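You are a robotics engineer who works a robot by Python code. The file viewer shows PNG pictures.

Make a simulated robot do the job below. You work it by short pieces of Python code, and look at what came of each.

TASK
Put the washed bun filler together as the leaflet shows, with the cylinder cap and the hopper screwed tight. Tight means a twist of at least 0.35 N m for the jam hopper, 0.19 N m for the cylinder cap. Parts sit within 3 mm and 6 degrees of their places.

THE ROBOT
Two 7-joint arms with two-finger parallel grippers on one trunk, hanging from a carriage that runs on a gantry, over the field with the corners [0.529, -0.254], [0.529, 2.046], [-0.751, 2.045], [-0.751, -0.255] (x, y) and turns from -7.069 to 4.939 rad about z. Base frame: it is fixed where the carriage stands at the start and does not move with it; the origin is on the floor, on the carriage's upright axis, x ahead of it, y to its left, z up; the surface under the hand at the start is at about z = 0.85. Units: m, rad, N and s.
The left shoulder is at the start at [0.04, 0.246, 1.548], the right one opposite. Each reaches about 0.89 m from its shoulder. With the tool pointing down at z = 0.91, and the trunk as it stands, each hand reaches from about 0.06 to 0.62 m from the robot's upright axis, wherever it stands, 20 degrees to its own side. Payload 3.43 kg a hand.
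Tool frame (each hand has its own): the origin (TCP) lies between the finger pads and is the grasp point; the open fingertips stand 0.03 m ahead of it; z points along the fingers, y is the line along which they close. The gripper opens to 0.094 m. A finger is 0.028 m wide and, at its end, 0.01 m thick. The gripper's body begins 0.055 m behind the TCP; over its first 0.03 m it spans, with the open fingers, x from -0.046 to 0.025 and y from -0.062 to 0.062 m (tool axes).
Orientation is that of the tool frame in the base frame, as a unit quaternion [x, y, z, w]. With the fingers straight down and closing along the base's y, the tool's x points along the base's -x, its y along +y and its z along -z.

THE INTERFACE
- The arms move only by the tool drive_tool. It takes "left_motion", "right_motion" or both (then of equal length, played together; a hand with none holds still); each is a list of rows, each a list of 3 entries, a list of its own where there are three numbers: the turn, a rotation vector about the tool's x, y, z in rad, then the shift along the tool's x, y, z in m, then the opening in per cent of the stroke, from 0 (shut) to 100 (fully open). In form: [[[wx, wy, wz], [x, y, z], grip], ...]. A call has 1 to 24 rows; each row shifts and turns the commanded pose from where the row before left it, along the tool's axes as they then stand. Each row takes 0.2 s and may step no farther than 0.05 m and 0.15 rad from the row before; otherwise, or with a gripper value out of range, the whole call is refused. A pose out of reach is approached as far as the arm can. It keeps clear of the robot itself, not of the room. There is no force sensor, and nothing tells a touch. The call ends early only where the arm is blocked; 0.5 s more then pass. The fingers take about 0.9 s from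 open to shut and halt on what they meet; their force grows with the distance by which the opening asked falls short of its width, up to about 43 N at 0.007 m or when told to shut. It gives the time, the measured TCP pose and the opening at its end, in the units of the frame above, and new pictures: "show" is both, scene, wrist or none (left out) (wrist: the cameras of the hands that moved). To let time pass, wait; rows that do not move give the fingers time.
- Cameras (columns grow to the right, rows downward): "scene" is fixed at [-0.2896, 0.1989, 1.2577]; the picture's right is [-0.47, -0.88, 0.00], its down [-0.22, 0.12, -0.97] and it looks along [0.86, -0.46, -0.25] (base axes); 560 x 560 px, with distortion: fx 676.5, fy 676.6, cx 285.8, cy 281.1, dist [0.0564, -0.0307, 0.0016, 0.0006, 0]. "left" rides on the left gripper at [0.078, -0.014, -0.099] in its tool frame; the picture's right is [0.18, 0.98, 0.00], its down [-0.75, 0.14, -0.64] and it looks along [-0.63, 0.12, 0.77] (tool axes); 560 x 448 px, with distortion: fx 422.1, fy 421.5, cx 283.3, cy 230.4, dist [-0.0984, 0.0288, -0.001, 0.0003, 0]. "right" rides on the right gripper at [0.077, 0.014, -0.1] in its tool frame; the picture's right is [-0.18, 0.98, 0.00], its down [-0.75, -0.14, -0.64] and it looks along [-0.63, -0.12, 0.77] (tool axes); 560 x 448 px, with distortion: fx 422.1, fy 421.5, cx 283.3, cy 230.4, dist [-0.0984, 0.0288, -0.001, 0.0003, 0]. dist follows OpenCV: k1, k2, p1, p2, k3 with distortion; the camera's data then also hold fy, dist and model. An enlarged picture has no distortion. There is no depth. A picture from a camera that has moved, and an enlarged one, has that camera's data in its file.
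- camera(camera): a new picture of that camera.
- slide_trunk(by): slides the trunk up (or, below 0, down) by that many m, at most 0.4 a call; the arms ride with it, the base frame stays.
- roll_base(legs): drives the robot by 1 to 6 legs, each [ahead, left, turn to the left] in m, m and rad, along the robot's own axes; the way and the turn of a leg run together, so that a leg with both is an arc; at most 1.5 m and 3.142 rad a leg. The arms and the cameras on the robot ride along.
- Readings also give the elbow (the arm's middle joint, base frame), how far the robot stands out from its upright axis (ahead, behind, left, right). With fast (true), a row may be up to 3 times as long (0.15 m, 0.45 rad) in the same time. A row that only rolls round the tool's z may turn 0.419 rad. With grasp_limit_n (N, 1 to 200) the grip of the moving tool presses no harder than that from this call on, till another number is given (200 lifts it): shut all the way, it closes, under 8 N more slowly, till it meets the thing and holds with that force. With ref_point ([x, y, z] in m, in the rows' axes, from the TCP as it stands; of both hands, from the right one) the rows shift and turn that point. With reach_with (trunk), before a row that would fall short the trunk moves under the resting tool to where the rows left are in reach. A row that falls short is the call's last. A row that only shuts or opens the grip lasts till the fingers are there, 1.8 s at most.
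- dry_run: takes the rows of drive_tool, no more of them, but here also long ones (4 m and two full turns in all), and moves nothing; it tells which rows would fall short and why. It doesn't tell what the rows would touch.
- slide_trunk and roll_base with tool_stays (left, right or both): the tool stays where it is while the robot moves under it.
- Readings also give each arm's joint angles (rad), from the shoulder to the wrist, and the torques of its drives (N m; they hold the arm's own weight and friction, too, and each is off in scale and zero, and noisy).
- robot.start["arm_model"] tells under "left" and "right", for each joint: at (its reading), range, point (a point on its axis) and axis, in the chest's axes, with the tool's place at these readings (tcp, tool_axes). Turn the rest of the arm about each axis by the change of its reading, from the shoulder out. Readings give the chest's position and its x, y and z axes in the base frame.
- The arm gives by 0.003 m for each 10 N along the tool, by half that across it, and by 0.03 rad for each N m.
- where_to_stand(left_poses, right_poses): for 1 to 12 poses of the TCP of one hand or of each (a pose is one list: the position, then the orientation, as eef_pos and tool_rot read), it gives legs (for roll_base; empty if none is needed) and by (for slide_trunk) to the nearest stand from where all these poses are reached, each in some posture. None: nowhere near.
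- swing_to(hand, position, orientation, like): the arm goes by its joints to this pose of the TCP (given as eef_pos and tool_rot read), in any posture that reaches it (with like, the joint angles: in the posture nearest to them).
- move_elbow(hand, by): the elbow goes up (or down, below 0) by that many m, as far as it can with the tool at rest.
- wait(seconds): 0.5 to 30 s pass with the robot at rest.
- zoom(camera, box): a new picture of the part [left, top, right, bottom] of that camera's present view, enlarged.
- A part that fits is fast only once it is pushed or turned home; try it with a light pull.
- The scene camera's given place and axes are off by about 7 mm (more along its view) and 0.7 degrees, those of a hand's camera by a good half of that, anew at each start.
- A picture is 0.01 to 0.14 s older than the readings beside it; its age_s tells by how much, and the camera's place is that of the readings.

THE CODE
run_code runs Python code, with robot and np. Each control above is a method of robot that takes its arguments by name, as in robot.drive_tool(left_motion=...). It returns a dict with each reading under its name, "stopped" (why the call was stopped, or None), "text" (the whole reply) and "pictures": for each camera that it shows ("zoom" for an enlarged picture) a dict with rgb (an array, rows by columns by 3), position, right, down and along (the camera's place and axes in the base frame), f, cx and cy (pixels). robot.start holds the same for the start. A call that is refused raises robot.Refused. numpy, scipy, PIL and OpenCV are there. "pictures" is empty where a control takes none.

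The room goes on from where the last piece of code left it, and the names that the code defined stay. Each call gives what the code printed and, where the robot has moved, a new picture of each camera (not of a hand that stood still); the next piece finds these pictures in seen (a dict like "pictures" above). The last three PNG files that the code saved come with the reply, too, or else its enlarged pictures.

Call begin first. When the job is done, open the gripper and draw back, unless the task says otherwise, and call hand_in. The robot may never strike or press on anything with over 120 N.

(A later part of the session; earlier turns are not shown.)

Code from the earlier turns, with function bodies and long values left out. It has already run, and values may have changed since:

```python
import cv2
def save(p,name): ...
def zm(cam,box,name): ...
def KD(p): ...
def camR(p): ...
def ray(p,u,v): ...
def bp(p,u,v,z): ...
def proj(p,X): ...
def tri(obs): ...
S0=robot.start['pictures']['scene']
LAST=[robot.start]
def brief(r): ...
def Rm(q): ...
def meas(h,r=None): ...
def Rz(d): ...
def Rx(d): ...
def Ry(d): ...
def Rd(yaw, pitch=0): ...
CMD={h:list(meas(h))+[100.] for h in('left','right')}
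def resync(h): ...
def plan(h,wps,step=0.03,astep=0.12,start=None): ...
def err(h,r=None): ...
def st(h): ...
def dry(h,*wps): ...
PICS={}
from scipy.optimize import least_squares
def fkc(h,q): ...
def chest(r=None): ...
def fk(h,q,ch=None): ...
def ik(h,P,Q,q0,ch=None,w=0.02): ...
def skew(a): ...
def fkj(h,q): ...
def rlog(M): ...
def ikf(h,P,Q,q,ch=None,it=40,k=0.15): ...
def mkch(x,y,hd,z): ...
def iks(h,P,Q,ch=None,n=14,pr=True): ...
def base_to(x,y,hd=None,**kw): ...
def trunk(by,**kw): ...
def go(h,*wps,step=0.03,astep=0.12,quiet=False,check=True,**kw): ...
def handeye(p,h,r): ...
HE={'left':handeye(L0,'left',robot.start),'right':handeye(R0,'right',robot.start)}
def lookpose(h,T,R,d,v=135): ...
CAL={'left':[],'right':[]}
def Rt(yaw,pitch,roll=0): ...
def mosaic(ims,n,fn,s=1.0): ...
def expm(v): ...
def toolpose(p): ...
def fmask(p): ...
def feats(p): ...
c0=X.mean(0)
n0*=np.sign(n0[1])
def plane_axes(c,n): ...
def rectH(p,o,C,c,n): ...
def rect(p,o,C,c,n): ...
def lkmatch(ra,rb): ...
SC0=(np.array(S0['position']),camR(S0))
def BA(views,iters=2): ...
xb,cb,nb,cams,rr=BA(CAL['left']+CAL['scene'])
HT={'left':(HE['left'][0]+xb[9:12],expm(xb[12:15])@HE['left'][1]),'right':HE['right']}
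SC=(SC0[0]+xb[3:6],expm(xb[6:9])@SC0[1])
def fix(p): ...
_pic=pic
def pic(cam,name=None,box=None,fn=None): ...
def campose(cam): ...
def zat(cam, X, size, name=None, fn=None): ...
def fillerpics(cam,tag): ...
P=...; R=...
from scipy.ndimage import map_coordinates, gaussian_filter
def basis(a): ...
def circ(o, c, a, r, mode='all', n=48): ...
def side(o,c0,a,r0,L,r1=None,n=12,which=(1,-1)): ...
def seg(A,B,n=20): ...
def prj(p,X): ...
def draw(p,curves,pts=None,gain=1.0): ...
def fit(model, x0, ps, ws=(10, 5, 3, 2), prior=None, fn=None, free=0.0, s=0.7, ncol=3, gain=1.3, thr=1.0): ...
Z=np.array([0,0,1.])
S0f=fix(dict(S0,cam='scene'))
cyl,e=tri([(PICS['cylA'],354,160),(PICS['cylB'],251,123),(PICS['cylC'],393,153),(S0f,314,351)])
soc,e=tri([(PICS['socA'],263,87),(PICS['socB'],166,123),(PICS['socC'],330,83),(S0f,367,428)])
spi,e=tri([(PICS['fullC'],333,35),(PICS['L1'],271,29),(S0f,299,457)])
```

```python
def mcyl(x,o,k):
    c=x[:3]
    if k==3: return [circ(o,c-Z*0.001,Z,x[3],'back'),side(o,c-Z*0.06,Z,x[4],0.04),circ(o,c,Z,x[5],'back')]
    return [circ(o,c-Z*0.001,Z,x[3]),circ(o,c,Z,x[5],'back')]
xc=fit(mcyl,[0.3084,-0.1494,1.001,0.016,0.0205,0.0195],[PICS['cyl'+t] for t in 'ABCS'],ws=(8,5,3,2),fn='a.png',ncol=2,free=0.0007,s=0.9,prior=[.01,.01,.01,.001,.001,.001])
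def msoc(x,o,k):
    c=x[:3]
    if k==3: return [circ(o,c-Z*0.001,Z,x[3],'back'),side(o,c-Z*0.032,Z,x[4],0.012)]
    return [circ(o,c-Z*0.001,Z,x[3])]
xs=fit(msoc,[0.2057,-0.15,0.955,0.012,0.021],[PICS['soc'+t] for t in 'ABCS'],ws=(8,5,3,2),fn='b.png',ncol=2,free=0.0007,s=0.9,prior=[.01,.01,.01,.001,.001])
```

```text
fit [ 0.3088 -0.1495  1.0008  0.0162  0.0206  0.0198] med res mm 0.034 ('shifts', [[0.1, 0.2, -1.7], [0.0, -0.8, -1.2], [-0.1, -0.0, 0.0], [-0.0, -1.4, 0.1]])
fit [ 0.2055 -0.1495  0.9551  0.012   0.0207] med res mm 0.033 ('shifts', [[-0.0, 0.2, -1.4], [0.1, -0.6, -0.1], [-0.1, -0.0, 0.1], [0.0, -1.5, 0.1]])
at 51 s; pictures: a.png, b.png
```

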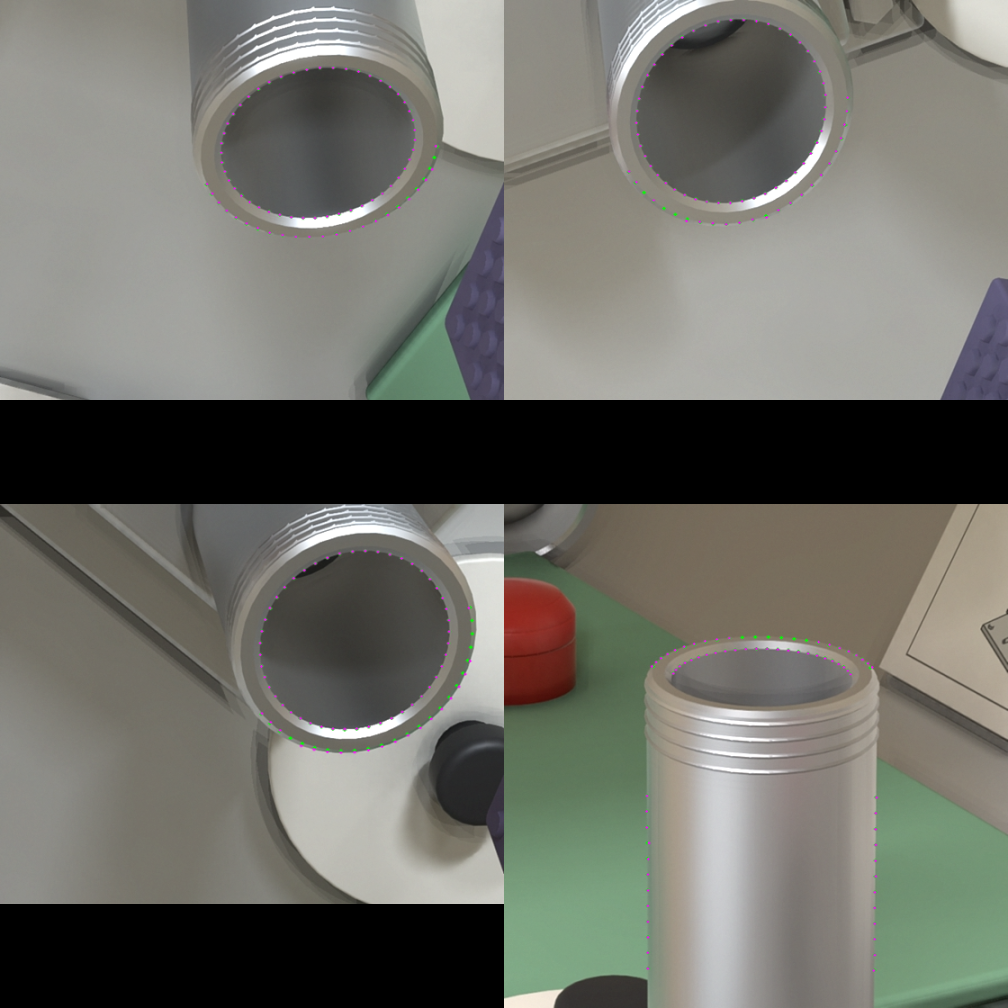

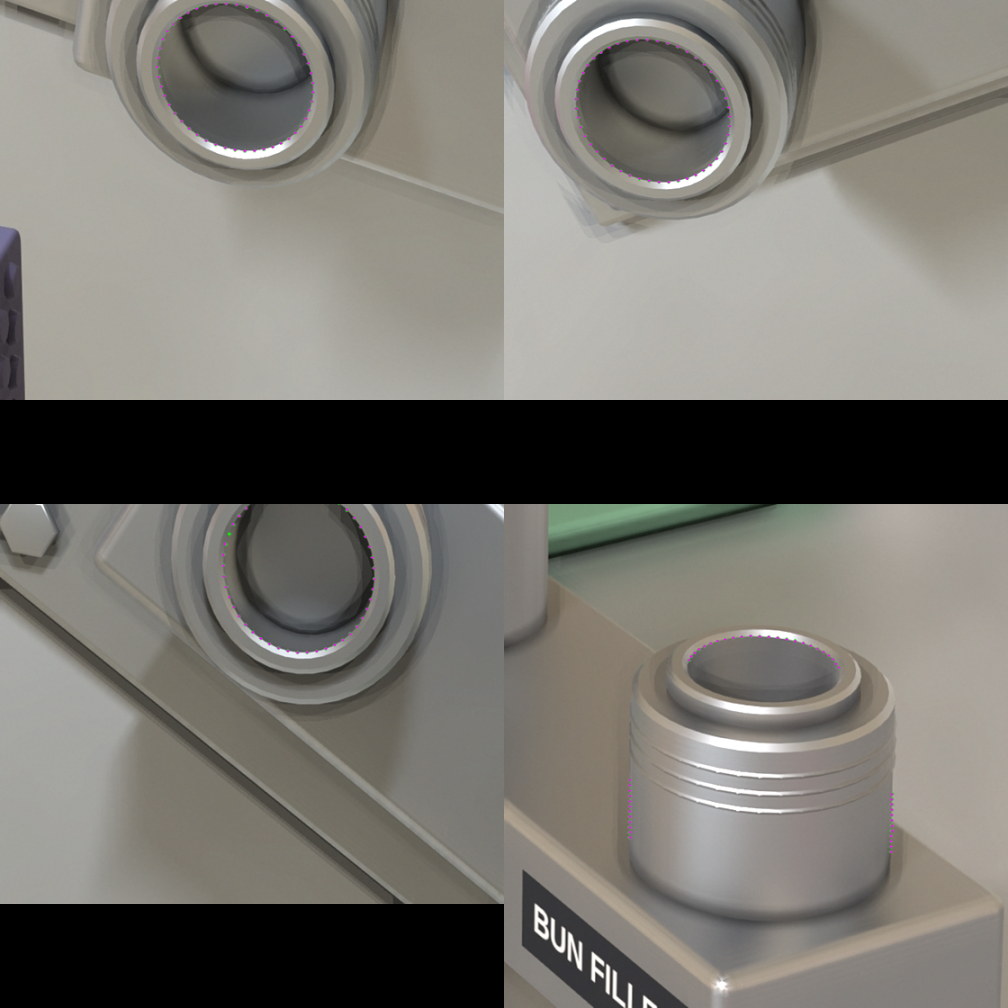

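```python
tip,e=tri([(PICS['noz1'],37,50),(PICS['nozS'],340,427)]);print(tip,e)
bk,e=tri([(PICS['noz1'],348,199),(PICS['nozS'],213,228)]);print(bk,e,np.linalg.norm(tip-bk))
def adir(az,el): return np.array([np.cos(el)*np.cos(az),np.cos(el)*np.sin(az),np.sin(el)])
def azel(a): a=a/np.linalg.norm(a); return [np.arctan2(a[1],a[0]),np.arcsin(a[2])]
def mnoz(x,o,k):
    c=x[:3];a=adir(x[3],x[4]);R,L1,L2,r2,rn,L=x[5:11]
    cv=[side(o,c,a,R,L1),side(o,c+a*L1,a,R,L2-L1,r2),side(o,c+a*(L2+0.003),a,rn,L-L2-0.004)]
    if k==0: cv+=[circ(o,c,a,R,(-60,60)),circ(o,c+a*L,a,rn-0.0003,(120,240),n=16)]
    else: cv+=[circ(o,c,a,R,(-80,80)),circ(o,c+a*L,a,x[11],'all',n=24)]
    return cv
xn=fit(mnoz,np.r_[bk,azel(tip-bk),0.0115,0.019,0.028,0.005,0.004,np.linalg.norm(tip-bk),0.003],[PICS['noz1'],PICS['nozS']],ws=(12,8,5,3,2),fn='a.png',s=1,free=0.0007,prior=[.01]*3+[.3,.3]+[.003]*7)
print(np.degrees(xn[3:5]))
```

```text
[ 0.3495 -0.0393  0.8621] [0.0016 0.0016]
[ 0.4102 -0.0437  0.8623] [0.0017 0.0017] 0.06087237007624764
fit [ 0.4103 -0.0424  0.8623  3.065  -0.0016  0.0109  0.0197  0.0278  0.0047  0.0036  0.0615  0.0027] med res mm 0.040 ('shifts', [[0.0, 0.0, -0.0], [-0.0, -3.1, 0.0]])
[175.6087  -0.0918]
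at 51 s; pictures: a.png
```

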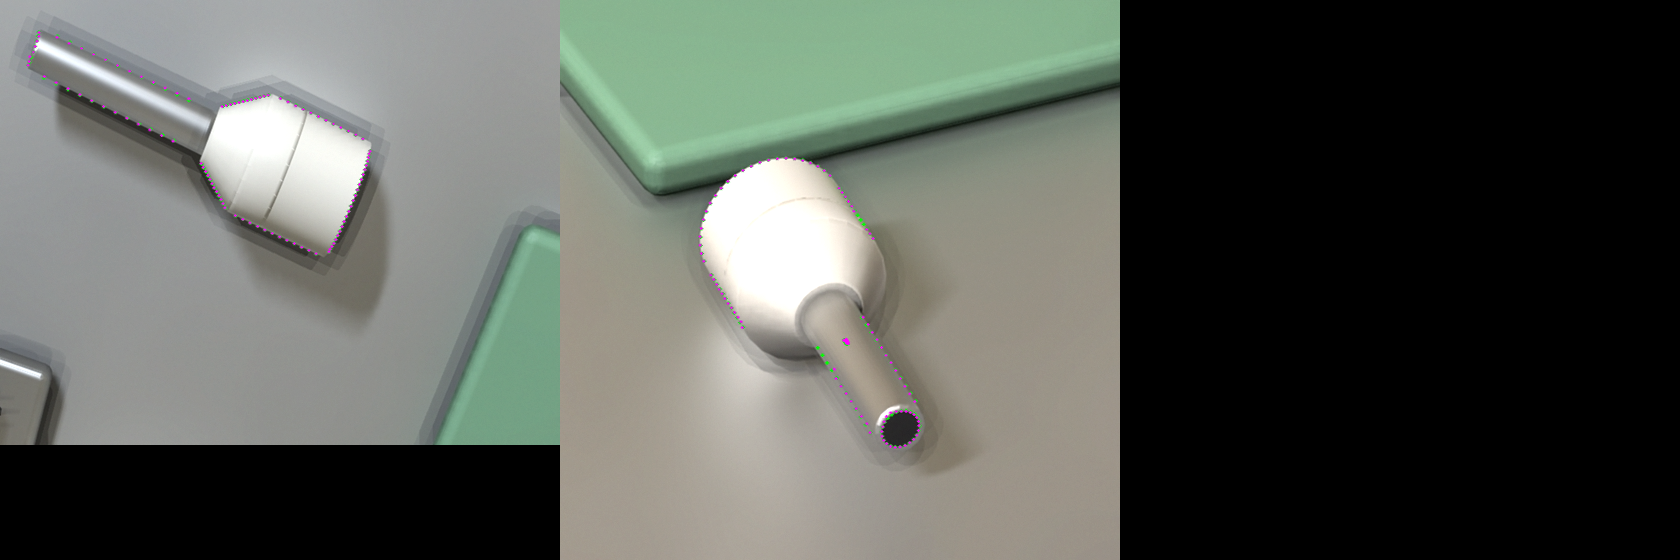

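```python
FREE=np.array([[0,0],[559,0],[559,235],[520,200],[440,135],[405,140],[385,205],[405,290],[135,258],[160,175],[160,90],[115,85],[55,135],[0,195]],np.int32)
def vis(cam,X,r):
    b=campose(cam);d=(np.array(X)-b['position'])@b['along']
    if d<0.05: return False
    Xc=(np.array(X)-b['position'])
    if np.arccos(Xc@b['along']/np.linalg.norm(Xc))>0.75: return False
    u=proj(b,X)[0]; return cv2.pointPolygonTest(FREE,(float(u[0]),float(u[1])),True)>r*b['f']/d
FE=dict(noz=([0.38,-0.041,0.861],0.028,0.10),ring=([0.583,-0.097,0.868],0.02,0.08),cap=([0.68,-0.11,0.868],0.024,0.09),pis=([0.655,-0.185,0.868],0.016,0.07),rod=([0.655,-0.185,0.975],0.006,0.04),knob=([0.69,-0.298,0.865],0.015,0.07),lid=([0.42,-0.18,0.875],0.02,0.15),val=([0.485,-0.385,0.86],0.02,0.08),cyl=([0.3088,-0.1497,1.0],0.02,0.08),soc=([0.2055,-0.1497,0.95],0.02,0.08),spi=([0.2635,-0.113,0.908],0.012,0.055))
OB={k:[] for k in FE}; VID=[0]
def survey(cam='left',keys=None):
    VID[0]+=1;got=[]
    for k,(X,r,s) in FE.items():
        if keys and k not in keys: continue
        if cam=='scene' or vis(cam,X,r):
            p=zat(cam,X,s);p['vid']=VID[0];OB[k].append(p);got.append(k)
    print(VID[0],got)
for T,R,d in(([0.30,-0.11,0.90],Rt(110,12),0.36),([0.33,-0.09,0.90],Rt(50,5),0.36),([0.47,-0.15,0.86],Rt(60,0),0.40),([0.62,-0.15,0.87],Rt(70,0),0.38),([0.64,-0.19,0.87],Rt(130,5),0.39),([0.58,-0.32,0.86],Rt(100,5),0.40),([0.47,-0.30,0.86],Rt(120,0),0.40)):
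    P,R=lookpose('left',T,R,d,v=120); print(P)
    try: go('left',(P,R))
    except RuntimeError as e:
        if 'dry' in str(e): continue
        raise
    survey()
survey('scene')
for i,ks in enumerate((['noz','ring','cap','pis'],['rod','knob','lid','val'],['cyl','soc','spi'])):
    n=max(len(OB[k]) for k in ks)
    mosaic([OB[k][j]['rgb'] if j<len(OB[k]) else np.zeros((10,10,3),np.uint8) for k in ks for j in range(n)],n,'abc'[i]+'.png',0.5)
```

```text
[ 0.2458 -0.0022  1.1062]
left hand would fall short: row 5, 6 (row 5: joint 5, 7 at its end (1 is at the shoulder); short by 0.017 m and 0.035 rad; another posture of the arm reaches the last pose; with reach_with the robot looks for a place from which the rows are in reach)
[ 0.3795 -0.0091  1.1193]
t54.0 left cmd [ 0.3795 -0.0091  1.1193] err mm [-1.7 -1.   1.3] deg [ 0.07  0.21 -0.31] w 0.0942 q [ 1.2   0.56 -1.81  1.78 -1.11 -0.43  1.99] elb [0.66 0.07 1.49]
1 ['spi']
[ 0.5006 -0.0625  1.1228]
t55.5 left cmd [ 0.5006 -0.0625  1.1228] err mm [0.1 0.9 1.6] deg [0.04 0.16 0.  ] w 0.0942 q [ 1.26  0.73 -1.81  1.61 -1.13 -0.25  1.88] elb [0.7  0.09 1.52]
2 ['noz', 'pis', 'rod', 'knob', 'lid']
[ 0.6336 -0.0669  1.1147]
t57.0 left cmd [ 0.6336 -0.0669  1.1147] err mm [ 1.  -0.4  0.2] deg [ 0.22  0.29 -0.04] w 0.0942 q [ 1.25  0.94 -1.82  1.49 -1.05 -0.14  1.73] elb [0.76 0.15 1.53]
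3 ['ring', 'cap', 'pis', 'rod', 'knob']
[ 0.5575 -0.1173  1.1152]
t59.3 left cmd [ 0.5575 -0.1173  1.1152] err mm [-1.3 -0.8 -0.7] deg [ 0.02  0.18 -0.11] w 0.0942 q [ 1.15  0.74 -1.62  1.39 -1.16 -0.32  2.85] elb [0.7  0.11 1.49]
4 ['cap', 'pis', 'rod', 'knob', 'val']
[ 0.5433 -0.2111  1.1139]
t60.8 left cmd [ 0.5433 -0.2111  1.1139] err mm [-0.7 -0.  -0.7] deg [ 0.52  0.06 -0.42] w 0.0942 q [ 1.25  0.46 -1.74  0.88 -1.08 -0.07  2.16] elb [0.62 0.06 1.5 ]
5 ['rod']
[ 0.4095 -0.2297  1.1228]
t62.3 left cmd [ 0.4095 -0.2297  1.1228] err mm [0.4 1.4 1. ] deg [ 0.02  0.26 -0.  ] w 0.0942 q [ 1.23  0.01 -1.66  0.36 -1.22 -0.04  2.43] elb [0.48 0.03 1.49]
6 ['pis', 'val']
7 ['noz', 'ring', 'cap', 'pis', 'rod', 'knob', 'lid', 'val', 'cyl', 'soc', 'spi']
at 62 s; pictures: scene, left, a.png, b.png, c.png
```

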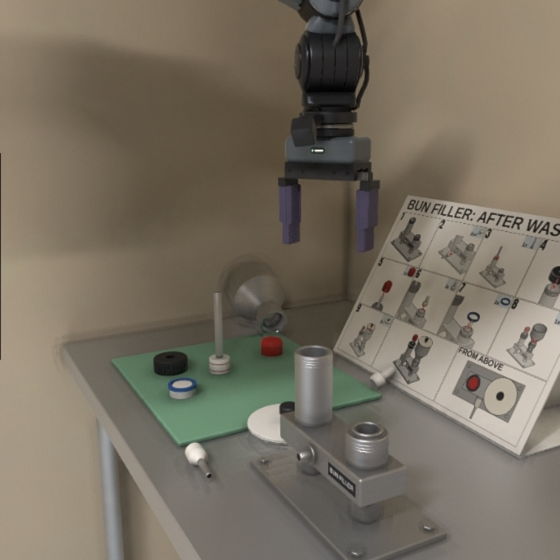

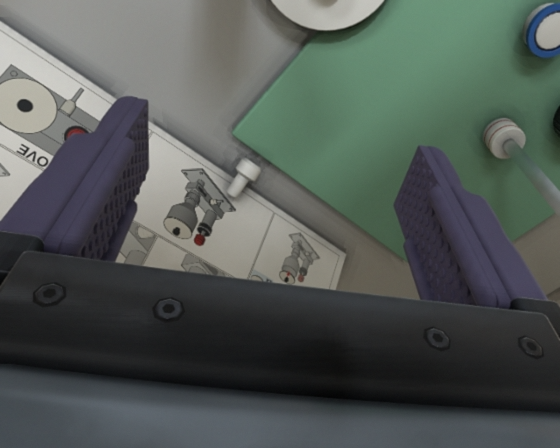

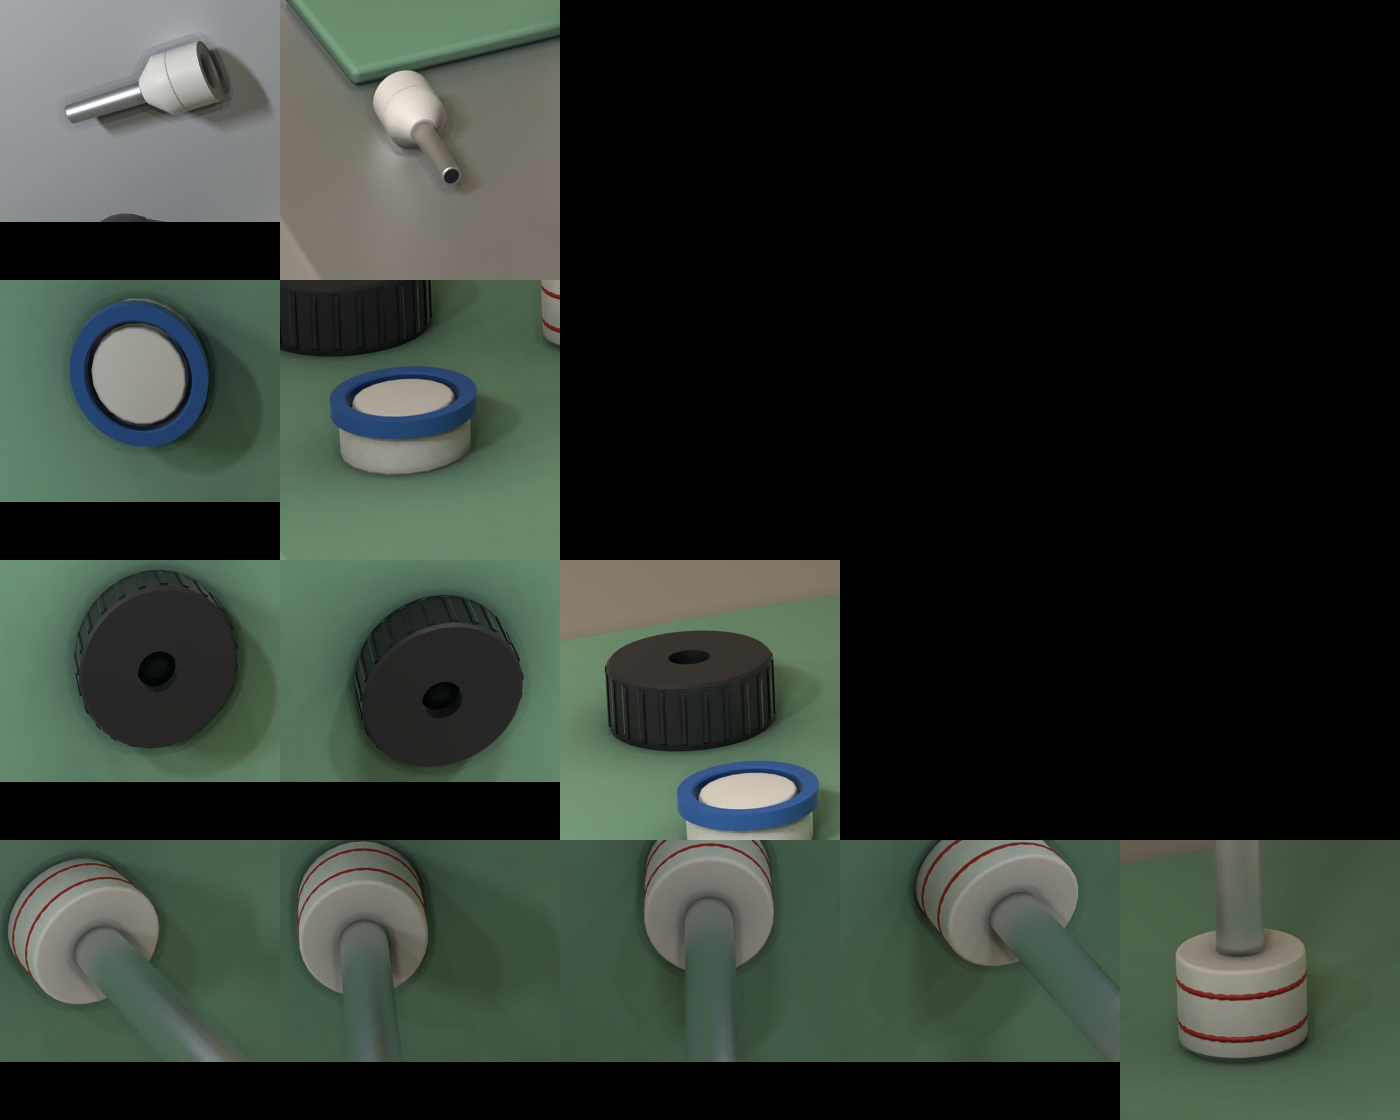

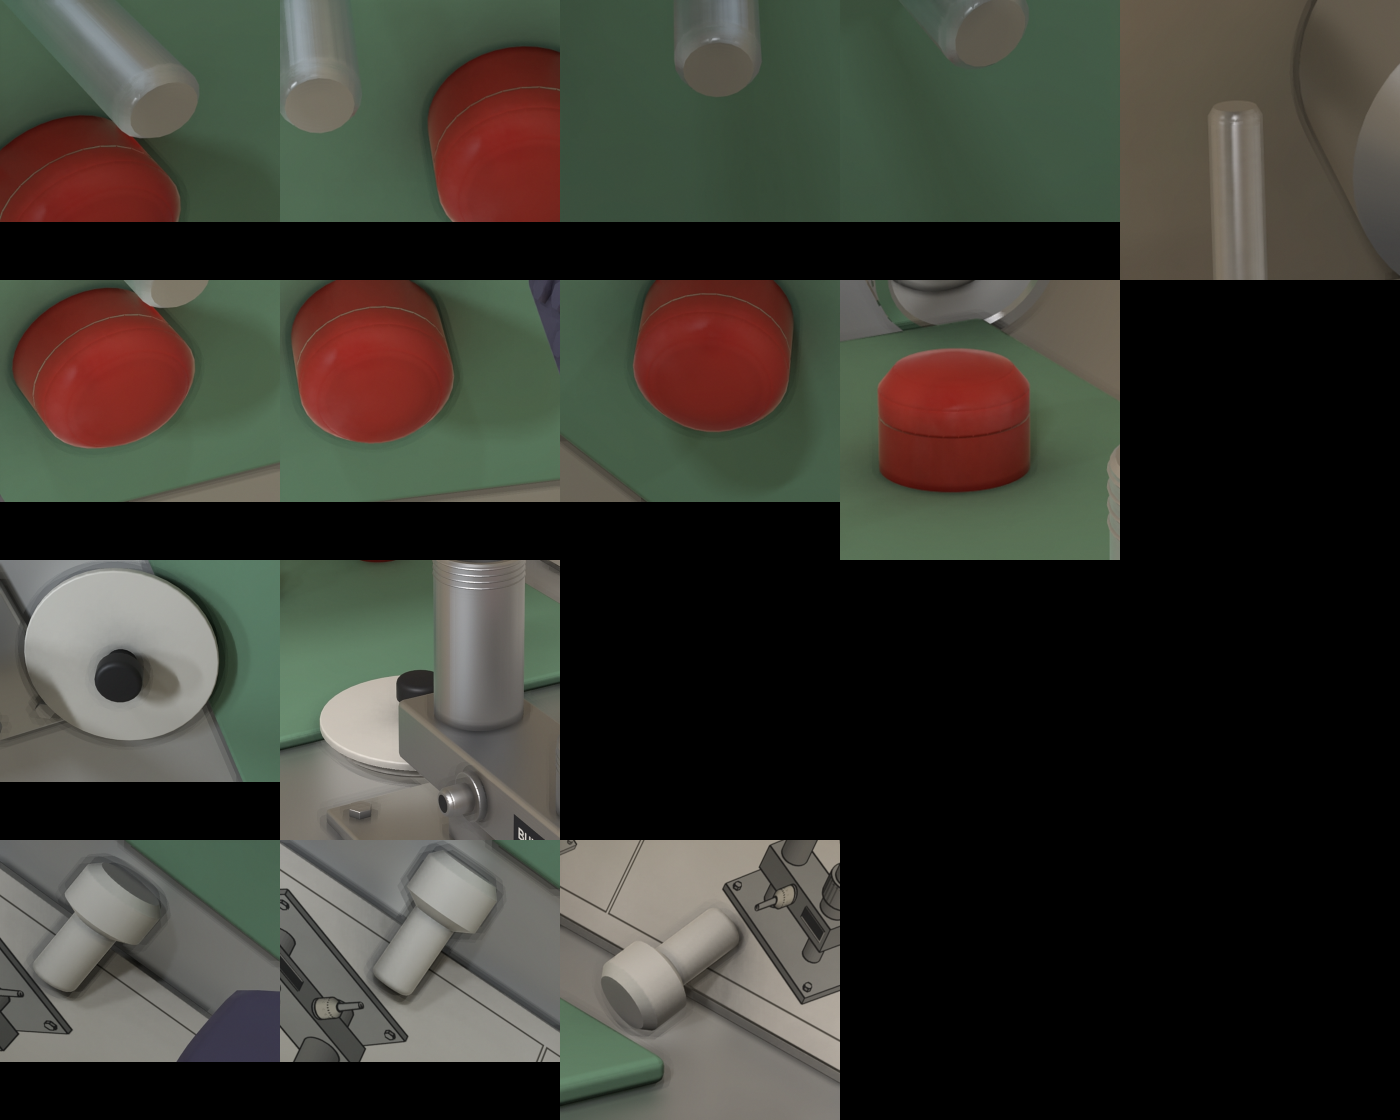

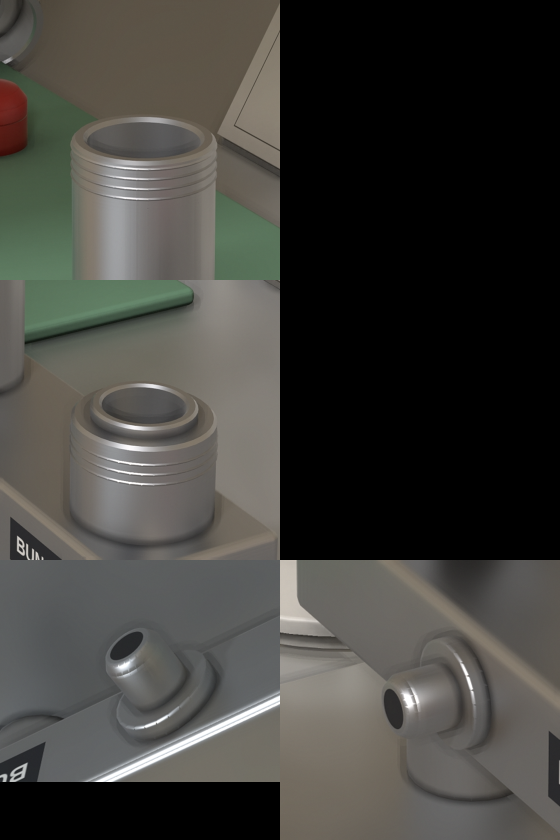

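```python
def cfit(p,u0,X0,a,r,mode='all',ws=(6,3,2)):
    o,d=ray(p,*u0);c=o+d*np.linalg.norm(np.array(X0)-o)
    import io,contextlib
    with contextlib.redirect_stdout(io.StringIO()):
        x=fit(lambda x,o,k:[circ(o,c+x[0]*p['right']+x[1]*p['down'],a,x[2],mode)],[0,0,r],[p],ws=ws,prior=[.003,.003,.001])
    return prj(p,c+x[0]*p['right']+x[1]*p['down'])[0],x[2]
for t,i in zip('ABC',(101,102,103)):
    for k in('cyl','soc'): PICS[k+t]['vid']=i
PICS['noz1']['vid']=104
PTS={}
def addpt(name,lst,a=None,r=None,mode='all'):
    X,e=tri([(p,*u) for p,u in lst]);out=[]
    for p,u in lst:
        if a is not None:
            u2,r2=cfit(p,u,X,a,r,mode); print('   ',name,np.round(u2-u,1),round(r2*1000,2)); u=u2
        out.append((p,np.array(u,float)))
    X,e=tri([(p,*u) for p,u in out]);print(name,X,np.round(e*1000,1));PTS[name]=(X,out)
h2=lambda u,v:np.array([2*u+0.5,2*v+0.5])
addpt('noz',[(OB['noz'][0],h2(70,115)),(OB['noz'][1],h2(171,176)),(PICS['noz1'],np.array([37,50.]))])
addpt('cap',list(zip(OB['cap'],[h2(157,109),h2(162,139),h2(129,97)])),Z,0.0062)
addpt('rod',list(zip(OB['rod'],[h2(165,110),h2(39,105),h2(158,68),h2(146,40),h2(114,107)])),Z,0.004)
addpt('spi',list(zip(OB['spi'],[h2(127,86),h2(114,156)])),[0,1,0],0.004)
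addpt('ring',list(zip(OB['ring'],[h2(139,93),h2(123,117)])))
addpt('valh',list(zip(OB['val'],[h2(127,40),h2(184,29),h2(65,162)])))
sh=np.array([[0.1,0.2,-1.7],[0,-0.8,-1.2],[-0.1,0,0],[0,-1.4,0.1]])/1000
addpt('cyl',[(PICS['cyl'+t],prj(PICS['cyl'+t],xc[:3]+s)[0]) for t,s in zip('ABCS',sh)])
sh=np.array([[0,0.2,-1.4],[0.1,-0.6,-0.1],[-0.1,0,0.1],[0,-1.5,0.1]])/1000
addpt('soc',[(PICS['soc'+t],prj(PICS['soc'+t],xs[:3]+s)[0]) for t,s in zip('ABCS',sh)])
def BA2(views,PTS,xinit=None):
    # leaflet matches + point features
    allv=list(views);key={}
    for i,p in enumerate(views): key[id(p)]=i
    vid={}
    for nm,(X,lst) in PTS.items():
        for p,u in lst:
            k='scene' if p['cam']=='scene' else p['vid']
            if k not in vid: vid[k]=len(allv);allv.append(p['raw'])
            key[id(p)]=vid[k]
    hv=[i for i,p in enumerate(allv) if p['cam']!='scene']; tp={i:toolpose(allv[i]) for i in hv}
    off={'scene':3,'left':9,'right':15};nv=21+6*len(hv);names=list(PTS)
    x=np.r_[xb[:21],np.zeros(6*len(hv)),np.concatenate([PTS[n][0] for n in names])]
    def unpack(x):
        n=n0+np.array([x[0],0,x[1]]);n/=np.linalg.norm(n);c=c0+n0*x[2];cams=[]
        for i,p in enumerate(allv):
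            d=x[off[p['cam']]:off[p['cam']]+6]
            if p['cam']=='scene': cams.append((SC0[0]+d[:3],expm(d[3:])@SC0[1]))
            else:
                k=21+6*hv.index(i);P=tp[i][0]+x[k:k+3];R=expm(x[k+3:k+6])@tp[i][1];t,C=HE[p['cam']]
                cams.append((P+R@(t+d[:3]),R@expm(d[3:])@C))
        return c,n,cams
    nn=lambda p,u:np.c_[(u[:,0]-p['cx'])/p['f'],(u[:,1]-p['cy'])/p['f'],np.ones(len(u))]
    c,n,cams=unpack(x); rr=[rect(p,*cm,c,n) for p,cm in zip(views,cams)]; M=[]
    for i in range(len(views)):
        for j in range(i):
            if views[i]['cam']=='scene' and views[j]['cam']=='scene': continue
            if (i-j) not in(1,2,3,5,8,13): continue
            m=lkmatch(rr[i],rr[j])
            if m is not None: M.append((i,j,nn(views[i],m[0]),nn(views[j],m[1])))
    PO=[(k,key[id(p)],nn(p,u[None])[0]) for k,nm in enumerate(names) for p,u in PTS[nm][1]]
    def f(x,det=False):
        c,n,cams=unpack(x);out=[];Xs=x[nv:].reshape(-1,3)
        def hit(cm,u):
            d=u@cm[1].T;return cm[0]+d*(((c-cm[0])@n)/(d@n))[:,None]
        for i,j,u,v in M: out.append(((hit(cams[i],u)-hit(cams[j],v))[:,[0,2]]/0.0005).ravel())
        pr=[]
        for k,i,u in PO:
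            Xc=(Xs[k]-cams[i][0])@cams[i][1];pr.append((Xc[:2]-u[:2]*Xc[2])/0.00015)
        if det: return np.array(pr)*0.15
        out+=pr
        out.append(x[21:nv]/np.tile([.0005]*3+[.001]*3,len(hv)))
        out.append(x[3:21]/np.array([.008]*3+[.012]*3+([.004]*3+[.007]*3)*2))
        return np.concatenate(out)
    s=least_squares(f,x,x_scale=1e-3,max_nfev=8);x=s.x;sd=np.sqrt(np.diag(np.linalg.pinv(s.jac.T@s.jac)))
    for k,o in off.items(): print(k,x[o:o+3]*1000,np.degrees(x[o+3:o+6]),'sd',sd[o:o+3]*1000,np.degrees(sd[o+3:o+6]))
    d=x[21:nv].reshape(-1,6);print('view sd',d[:,:3].std(0)*1000,np.degrees(d[:,3:].std(0)),'pt res',np.abs(f(x,True)).max(),f(x,True).std())
    Xs=dict(zip(names,x[nv:].reshape(-1,3)));print(Xs)
    return x,Xs,unpack(x)
xb2,XS,un=BA2(CAL['left']+CAL['scene'],PTS)
```

```text
noz [ 0.3492 -0.039   0.862 ] [0.5 1.8 1.3]
    cap [-1.6 -0.6] 5.64
    cap [-0.5  1.7] 6.56
    cap [-0.7 -0.7] 6.54
cap [ 0.6849 -0.1069  0.8811] [1.2 1.  2.1]
    rod [-3.3 -0.1] 4.73
    rod [-1.1  6.3] 4.31
    rod [-0.5  2.8] 4.7
    rod [  7.2 -14.7] 4.74
    rod [ 1.1 -2.6] 4.75
rod [ 0.6405 -0.1724  0.9876] [1.  0.4 1.3 0.4 1.8]
    spi [-1.9 -1.3] 3.93
    spi [ 0.4 -7. ] 4.34
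spi [ 0.2643 -0.1072  0.9063] [0.3 0.3]
ring [ 0.5845 -0.0913  0.8745] [1.7 1.7]
valh [ 0.4791 -0.3544  0.8597] [2.  1.3 1.3]
cyl [ 0.3086 -0.1497  1.0006] [1.2 0.3 0.2 1.1]
soc [ 0.2054 -0.1498  0.9549] [1.1 0.4 0.3 1.1]
scene [-10.6994   5.3196  -2.8061] [ 0.3535 -0.5205  0.2178] sd [1.0652 0.9131 1.1313] [0.0533 0.0626 0.0563]
left [-2.0707  0.5482 -6.7464] [-0.3053  0.3234  0.2436] sd [0.4262 0.4243 0.5028] [0.0551 0.0505 0.0625]
right [-0. -0.  0.] [ 0. -0. -0.] sd [4. 4. 4.] [0.4011 0.4011 0.4011]
view sd [0.3112 0.4316 0.3499] [0.0293 0.0316 0.0291] pt res 0.2917392034155683 0.07209681949215285
{'noz': array([ 0.3484, -0.0377,  0.8618]), 'cap': array([ 0.685 , -0.1056,  0.8819]), 'rod': array([ 0.6406, -0.1717,  0.9893]), 'spi': array([ 0.264 , -0.1058,  0.9058]), 'ring': array([ 0.5845, -0.0896,  0.8752]), 'valh': array([ 0.4784, -0.3534,  0.8608]), 'cyl': array([ 0.3088, -0.1496,  1.0011]), 'soc': array([ 0.2046, -0.1498,  0.9548])}
at 62 s; pictures: none, as the robot has not moved
```

```python
def adopt(x):
    global SC
    for h,o in(('left',9),('right',15)): HT[h]=(HE[h][0]+x[o:o+3],expm(x[o+3:o+6])@HE[h][1])
    SC=(SC0[0]+x[3:6],expm(x[6:9])@SC0[1])
    for k in PICS:
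        if 'raw' in PICS[k]: PICS[k]=fix(PICS[k])
    for k in OB: OB[k]=[fix(p) for p in OB[k]]
adopt(xb2)
def fingers(P,R,w,hw=0.014):
    cv=[]
    for sg in(1,-1):
        y=sg*w/2
        for A,B in(([-hw,y,0.03],[hw,y,0.03]),([hw,y,0.03],[hw,y,-0.02]),([-hw,y,0.03],[-hw,y,-0.02]),([hw,y,0.03],[hw,y+sg*0.01,0.03]),([-hw,y,0],[hw,y,0])):
            cv.append(seg(P+R@A,P+R@B,12))
    return cv
ims=[]
for b in([60,70,200,182],[370,120,510,232]):
    p=pic('left',None,b); ims.append(draw(p,fingers(*p['tool'],0.094),gain=1.8))
P,R=meas('left');p=zat('scene',P-R[:,2]*0.01,0.15);ims.append(draw(p,fingers(P,R,0.094),gain=1.5))
mosaic(ims,3,'a.png')
print(HT)
```

```text
{'left': (array([ 0.0747, -0.0137, -0.1057]), array([[ 0.18  , -0.7578, -0.6272],
       [ 0.9836,  0.1346,  0.1197],
       [-0.0063, -0.6385,  0.7696]])), 'right': (array([ 0.0777,  0.014 , -0.1013]), array([[-0.187 , -0.7526, -0.6313],
       [ 0.9824, -0.144 , -0.1193],
       [-0.0011, -0.6425,  0.7663]]))}
at 62 s; pictures: a.png
```

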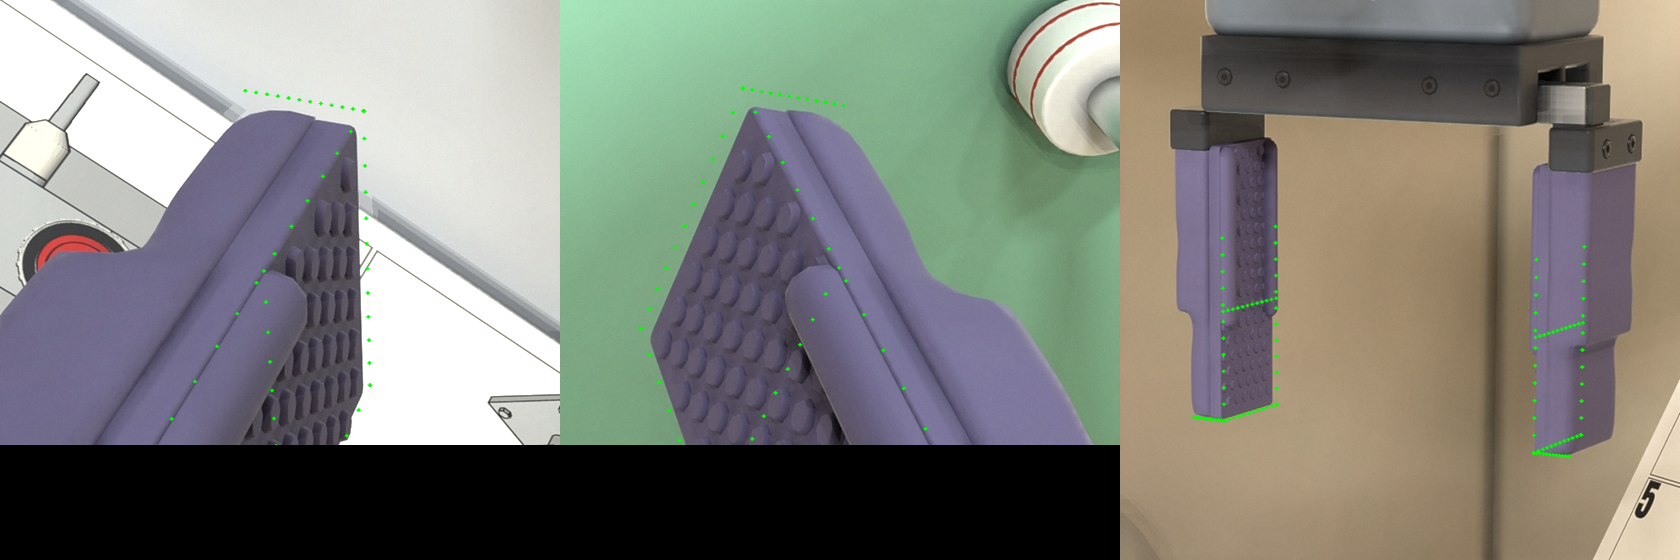

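```python
def mnoz(x,o,k):
    c=x[:3];a=adir(x[3],x[4]);R,L1,L2,r2,rn,L=x[5:11]
    cv=[side(o,c,a,R,L1),side(o,c+a*L1,a,R,L2-L1,r2),side(o,c+a*(L2+0.008),a,rn,L-L2-0.009)]
    cv+=[circ(o,c,a,R,(-70,70))]
    if (o-c-a*L)@a>0.3: cv+=[circ(o,c+a*L,a,0.0027,'all',n=24)]
    return cv
xn=fit(mnoz,np.r_[0.4096,-0.0424,0.8617,xn[3:11]],[PICS['noz1'],OB['noz'][0],PICS['nozS']],ws=(12,8,5,3,2),fn='a.png',s=0.8,free=0.0007,prior=[.01]*3+[.3,.3]+[.003]*6)
print(np.degrees(xn[3:5]))
def mspi(x,o,k):
    c=x[:3];a=adir(x[3],0);r,L,rf=x[4:7]
    return [circ(o,c,a,x[7]),side(o,c-a*(L-0.003),a,r,L-0.0055),circ(o,c-a*(L+0.0008),a,rf,(100,150)),circ(o,c-a*(L+0.0008),a,rf,(210,260))]
xp=fit(mspi,[0.264,-0.1058,0.9058,np.pi/2,0.0064,0.012,0.0113,0.004],[OB['spi'][0],PICS['spiS']],ws=(10,6,3,2),fn='b.png',s=1,ncol=2,free=0.0007,prior=[.01]*3+[.01]+[.003]*4)
q=LAST[0]['left_joint angles']
for P,R in(([0.395,-0.041,1.0],Rd(-4.4,-15)),([0.39,-0.041,0.88],Rd(-4.4,-15)),([0.264,-0.06,0.93],Rd(-90,-15)),([0.264,-0.1,0.93],Rd(-90,-15))):
    q,e,m,pts=ikf('left',P,R,q,it=100,k=0.05);print(np.round(q,2),round(e,4),round(m,2),pts[3])
```

```text
fit [ 0.4098 -0.0421  0.8624  3.0771 -0.0166  0.0109  0.02    0.04   -0.0039  0.0024  0.0604] med res mm 0.048 ('shifts', [[0.3, 0.0, -0.1], [-0.1, 0.1, 0.0], [-0.0, -0.1, 0.0]])
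[176.3048  -0.9516]
fit [ 0.264  -0.1055  0.9067  1.5708  0.0065  0.0112  0.0108  0.004 ] med res mm 0.005 ('shifts', [[-0.0, -1.2, 0.0], [0.0, 0.0, -0.0]])
[ 1.05  0.19 -1.94  1.12 -1.15 -0.43  0.92] 0.0 0.32 [0.5345 0.0637 1.4278]
[ 0.47  0.02 -0.93  0.58 -0.37 -1.01 -0.53] 0.0 0.43 [0.481  0.18   1.3118]
[ 0.6   0.08 -1.37  0.88 -0.5  -0.8  -1.43] 0.0 0.48 [0.4934 0.1548 1.3277]
[ 0.59 -0.02 -1.19  0.67 -0.42 -0.77 -1.69] 0.0 0.38 [0.461  0.1524 1.3313]
at 62 s; pictures: a.png, b.png
```

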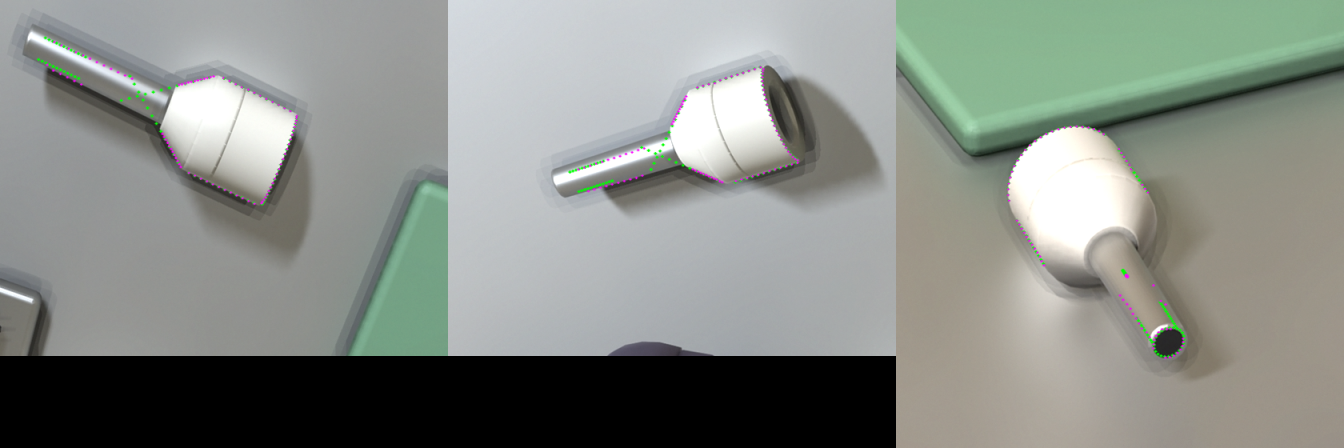

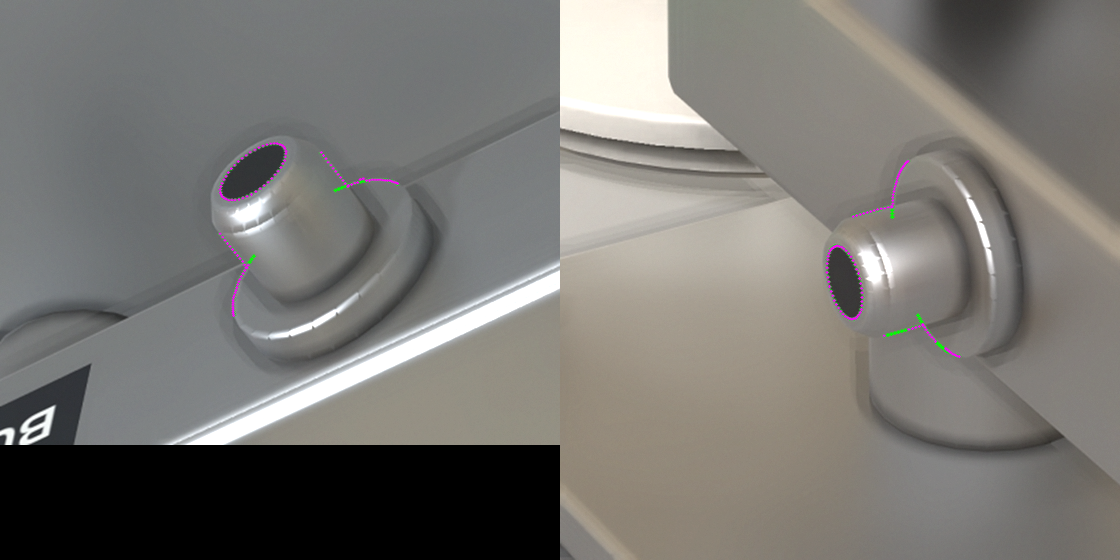

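```python
def est(h):
    p=_pic(h); return toolpose(p)
BIAS={h:[np.zeros(3),np.zeros(3)] for h in CMD}
def goto(h,P,R,g=None,n=2,tol=0.0006,step=0.03,**kw):
    # go there, then trim the command by the measured error
    P=np.array(P,float);b=BIAS[h]
    go(h,(P-b[0],expm(-b[1])@R,g),step=step,quiet=True,**kw)
    for i in range(n+1):
        p,Q=est(h);e=p-P;a=rlog(Q@R.T)
        if i==n or (np.linalg.norm(e)<tol and np.linalg.norm(a)<0.004): break
        b[0]=b[0]+0.8*e;b[1]=b[1]+0.7*a
        go(h,(P-b[0],expm(-b[1])@R,g),step=step,quiet=True,**kw)
    r=LAST[0];print(f"t{r['clock']} {h} at",p,'off',np.round(e*1000,1),np.round(np.degrees(a),2),'bias',np.round(b[0]*1000,1),'w',r[h+'_gripper_width'],'q',np.round(r[h+'_joint angles'],2),'elb',np.round(r[h+'_elbow'],2))
    return p,Q
def grip(h,g,**kw):
    r=robot.drive_tool(**{h+'_motion':[[[0,0,0],[0,0,0],float(g)]]},**kw);LAST[0]=r;CMD[h][2]=float(g);print('grip',r[h+'_gripper_width'],r['stopped']);return r
NZ=dict(R=0.011,L1=0.0197,L2=0.0278,r2=0.005,rn=0.0036,L=0.0615)
def mnoz(x,o,k):
    c=x[:3];a=adir(x[3],x[4]);R,L1,L2,r2,rn,L=NZ.values()
    cv=[side(o,c,a,R,L1),side(o,c+a*L1,a,R,L2-L1,r2),side(o,c+a*(L2+0.008),a,rn,L-L2-0.009),circ(o,c,a,R,(-70,70))]
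    if (o-c-a*L)@a>0.3: cv+=[circ(o,c+a*L,a,0.0027,'all',n=24)]
    return cv
nb_=np.array([0.4098,-0.0421,0.862]);hd=-4.2;hv_=adir(np.radians(hd),0)
Rn=Rd(hd,-12);Pn=nb_-hv_*0.0212;Pn[2]=0.8851
go('left',([0.40,-0.06,1.10],Rd(60,-5),55),([0.39,-0.04,1.04],Rn))
goto('left',Pn+[0,0,0.04],Rn)
p1=zat('left',nb_-hv_*0.02,0.09);p2=zat('scene',nb_-hv_*0.02+[0,0,0.02],0.12)
xn=fit(mnoz,np.r_[nb_,np.radians(175.8),0],[p1,p2],ws=(12,8,5,3,2),fn='a.png',s=1,ncol=2,free=0.0007,prior=[.01,.01,.001,.3,.003]);print(np.degrees(xn[3:]))
```

```text
t66.5 left cmd [ 0.39 -0.04  1.04] err mm [-0.4 -1.3 -0.8] deg [-0.01  0.17 -0.07] w 0.0515 q [ 1.25  0.2  -2.13  1.34 -1.08 -0.27  1.11] elb [0.54 0.04 1.48]
t69.1 left at [ 0.3874 -0.0409  0.9253] off [-1.3 -0.4  0.2] [0.02 0.13 0.  ] bias [ 0.4 -0.1 -0.3] w 0.0515 q [ 0.97  0.02 -2.18  0.8  -0.89 -0.2   0.87] elb [0.48 0.08 1.4 ]
fit [ 0.4075 -0.0417  0.862   3.065  -0.0015] med res mm 0.062 ('shifts', [[-0.1, -0.1, -0.0], [0.1, 0.1, 1.5]])
[175.6112  -0.085 ]
at 69 s; pictures: scene, left, a.png
```

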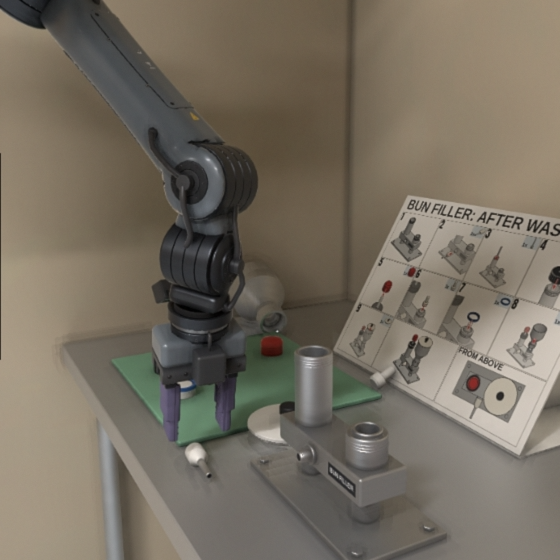

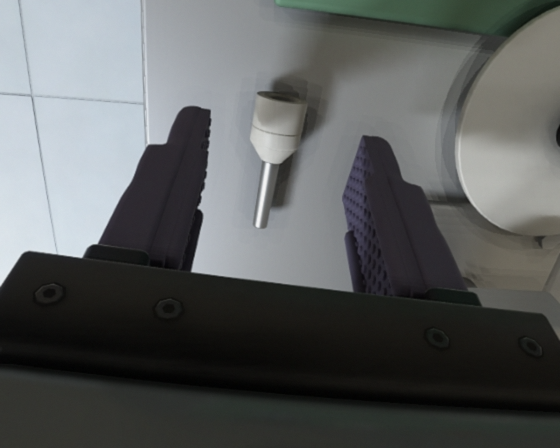

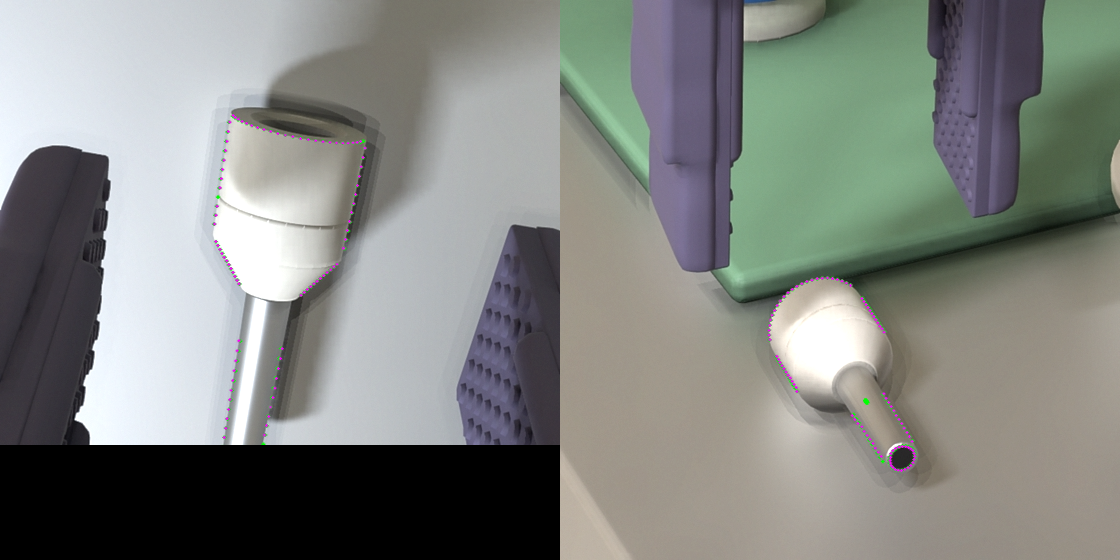

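```python
def mv(h,d,rv=None,g=None,step=0.01,**kw):
    R=CMD[h][1] if rv is None else expm(np.radians(rv))@CMD[h][1]
    return go(h,(CMD[h][0]+np.array(d,float),R,g),step=step,**kw)
def tq(h,r=None): return np.array((r or LAST[0])[h+'_joint torques'])
print(tq('left'))
mv('left',[-0.001,0.0007,-0.036]);print(tq('left'))
mv('left',[0,0,-0.004],step=0.002);print(tq('left'),est('left')[0])
p1=zat('left',nb_-hv_*0.02,0.09,fn='a.png');p2=zat('scene',nb_-hv_*0.02+[0,0,0.01],0.10,fn='b.png')
```

```text
[11.89 -0.8   3.36 -1.36 -0.36 -0.15  0.01]
t70.3 left cmd [ 0.3873 -0.0397  0.8894] err mm [-1.2 -0.3  1. ] deg [0.06 0.01 0.08] w 0.0515 q [ 0.83 -0.09 -2.15  0.47 -0.85 -0.16  0.7 ] elb [0.44 0.11 1.37]
[11.8  -2.09  2.11 -1.02 -0.43 -0.35  0.15]
t70.9 left cmd [ 0.3873 -0.0397  0.8854] err mm [-0.8  1.2 -0. ] deg [0.06 0.01 0.08] w 0.0515 q [ 0.8  -0.13 -2.16  0.39 -0.84 -0.13  0.68] elb [0.43 0.12 1.36]
[12.21 -3.06  1.49 -1.52 -0.19 -0.32  0.03] [ 0.386  -0.0391  0.885 ]
at 71 s; pictures: scene, left, a.png, b.png
```

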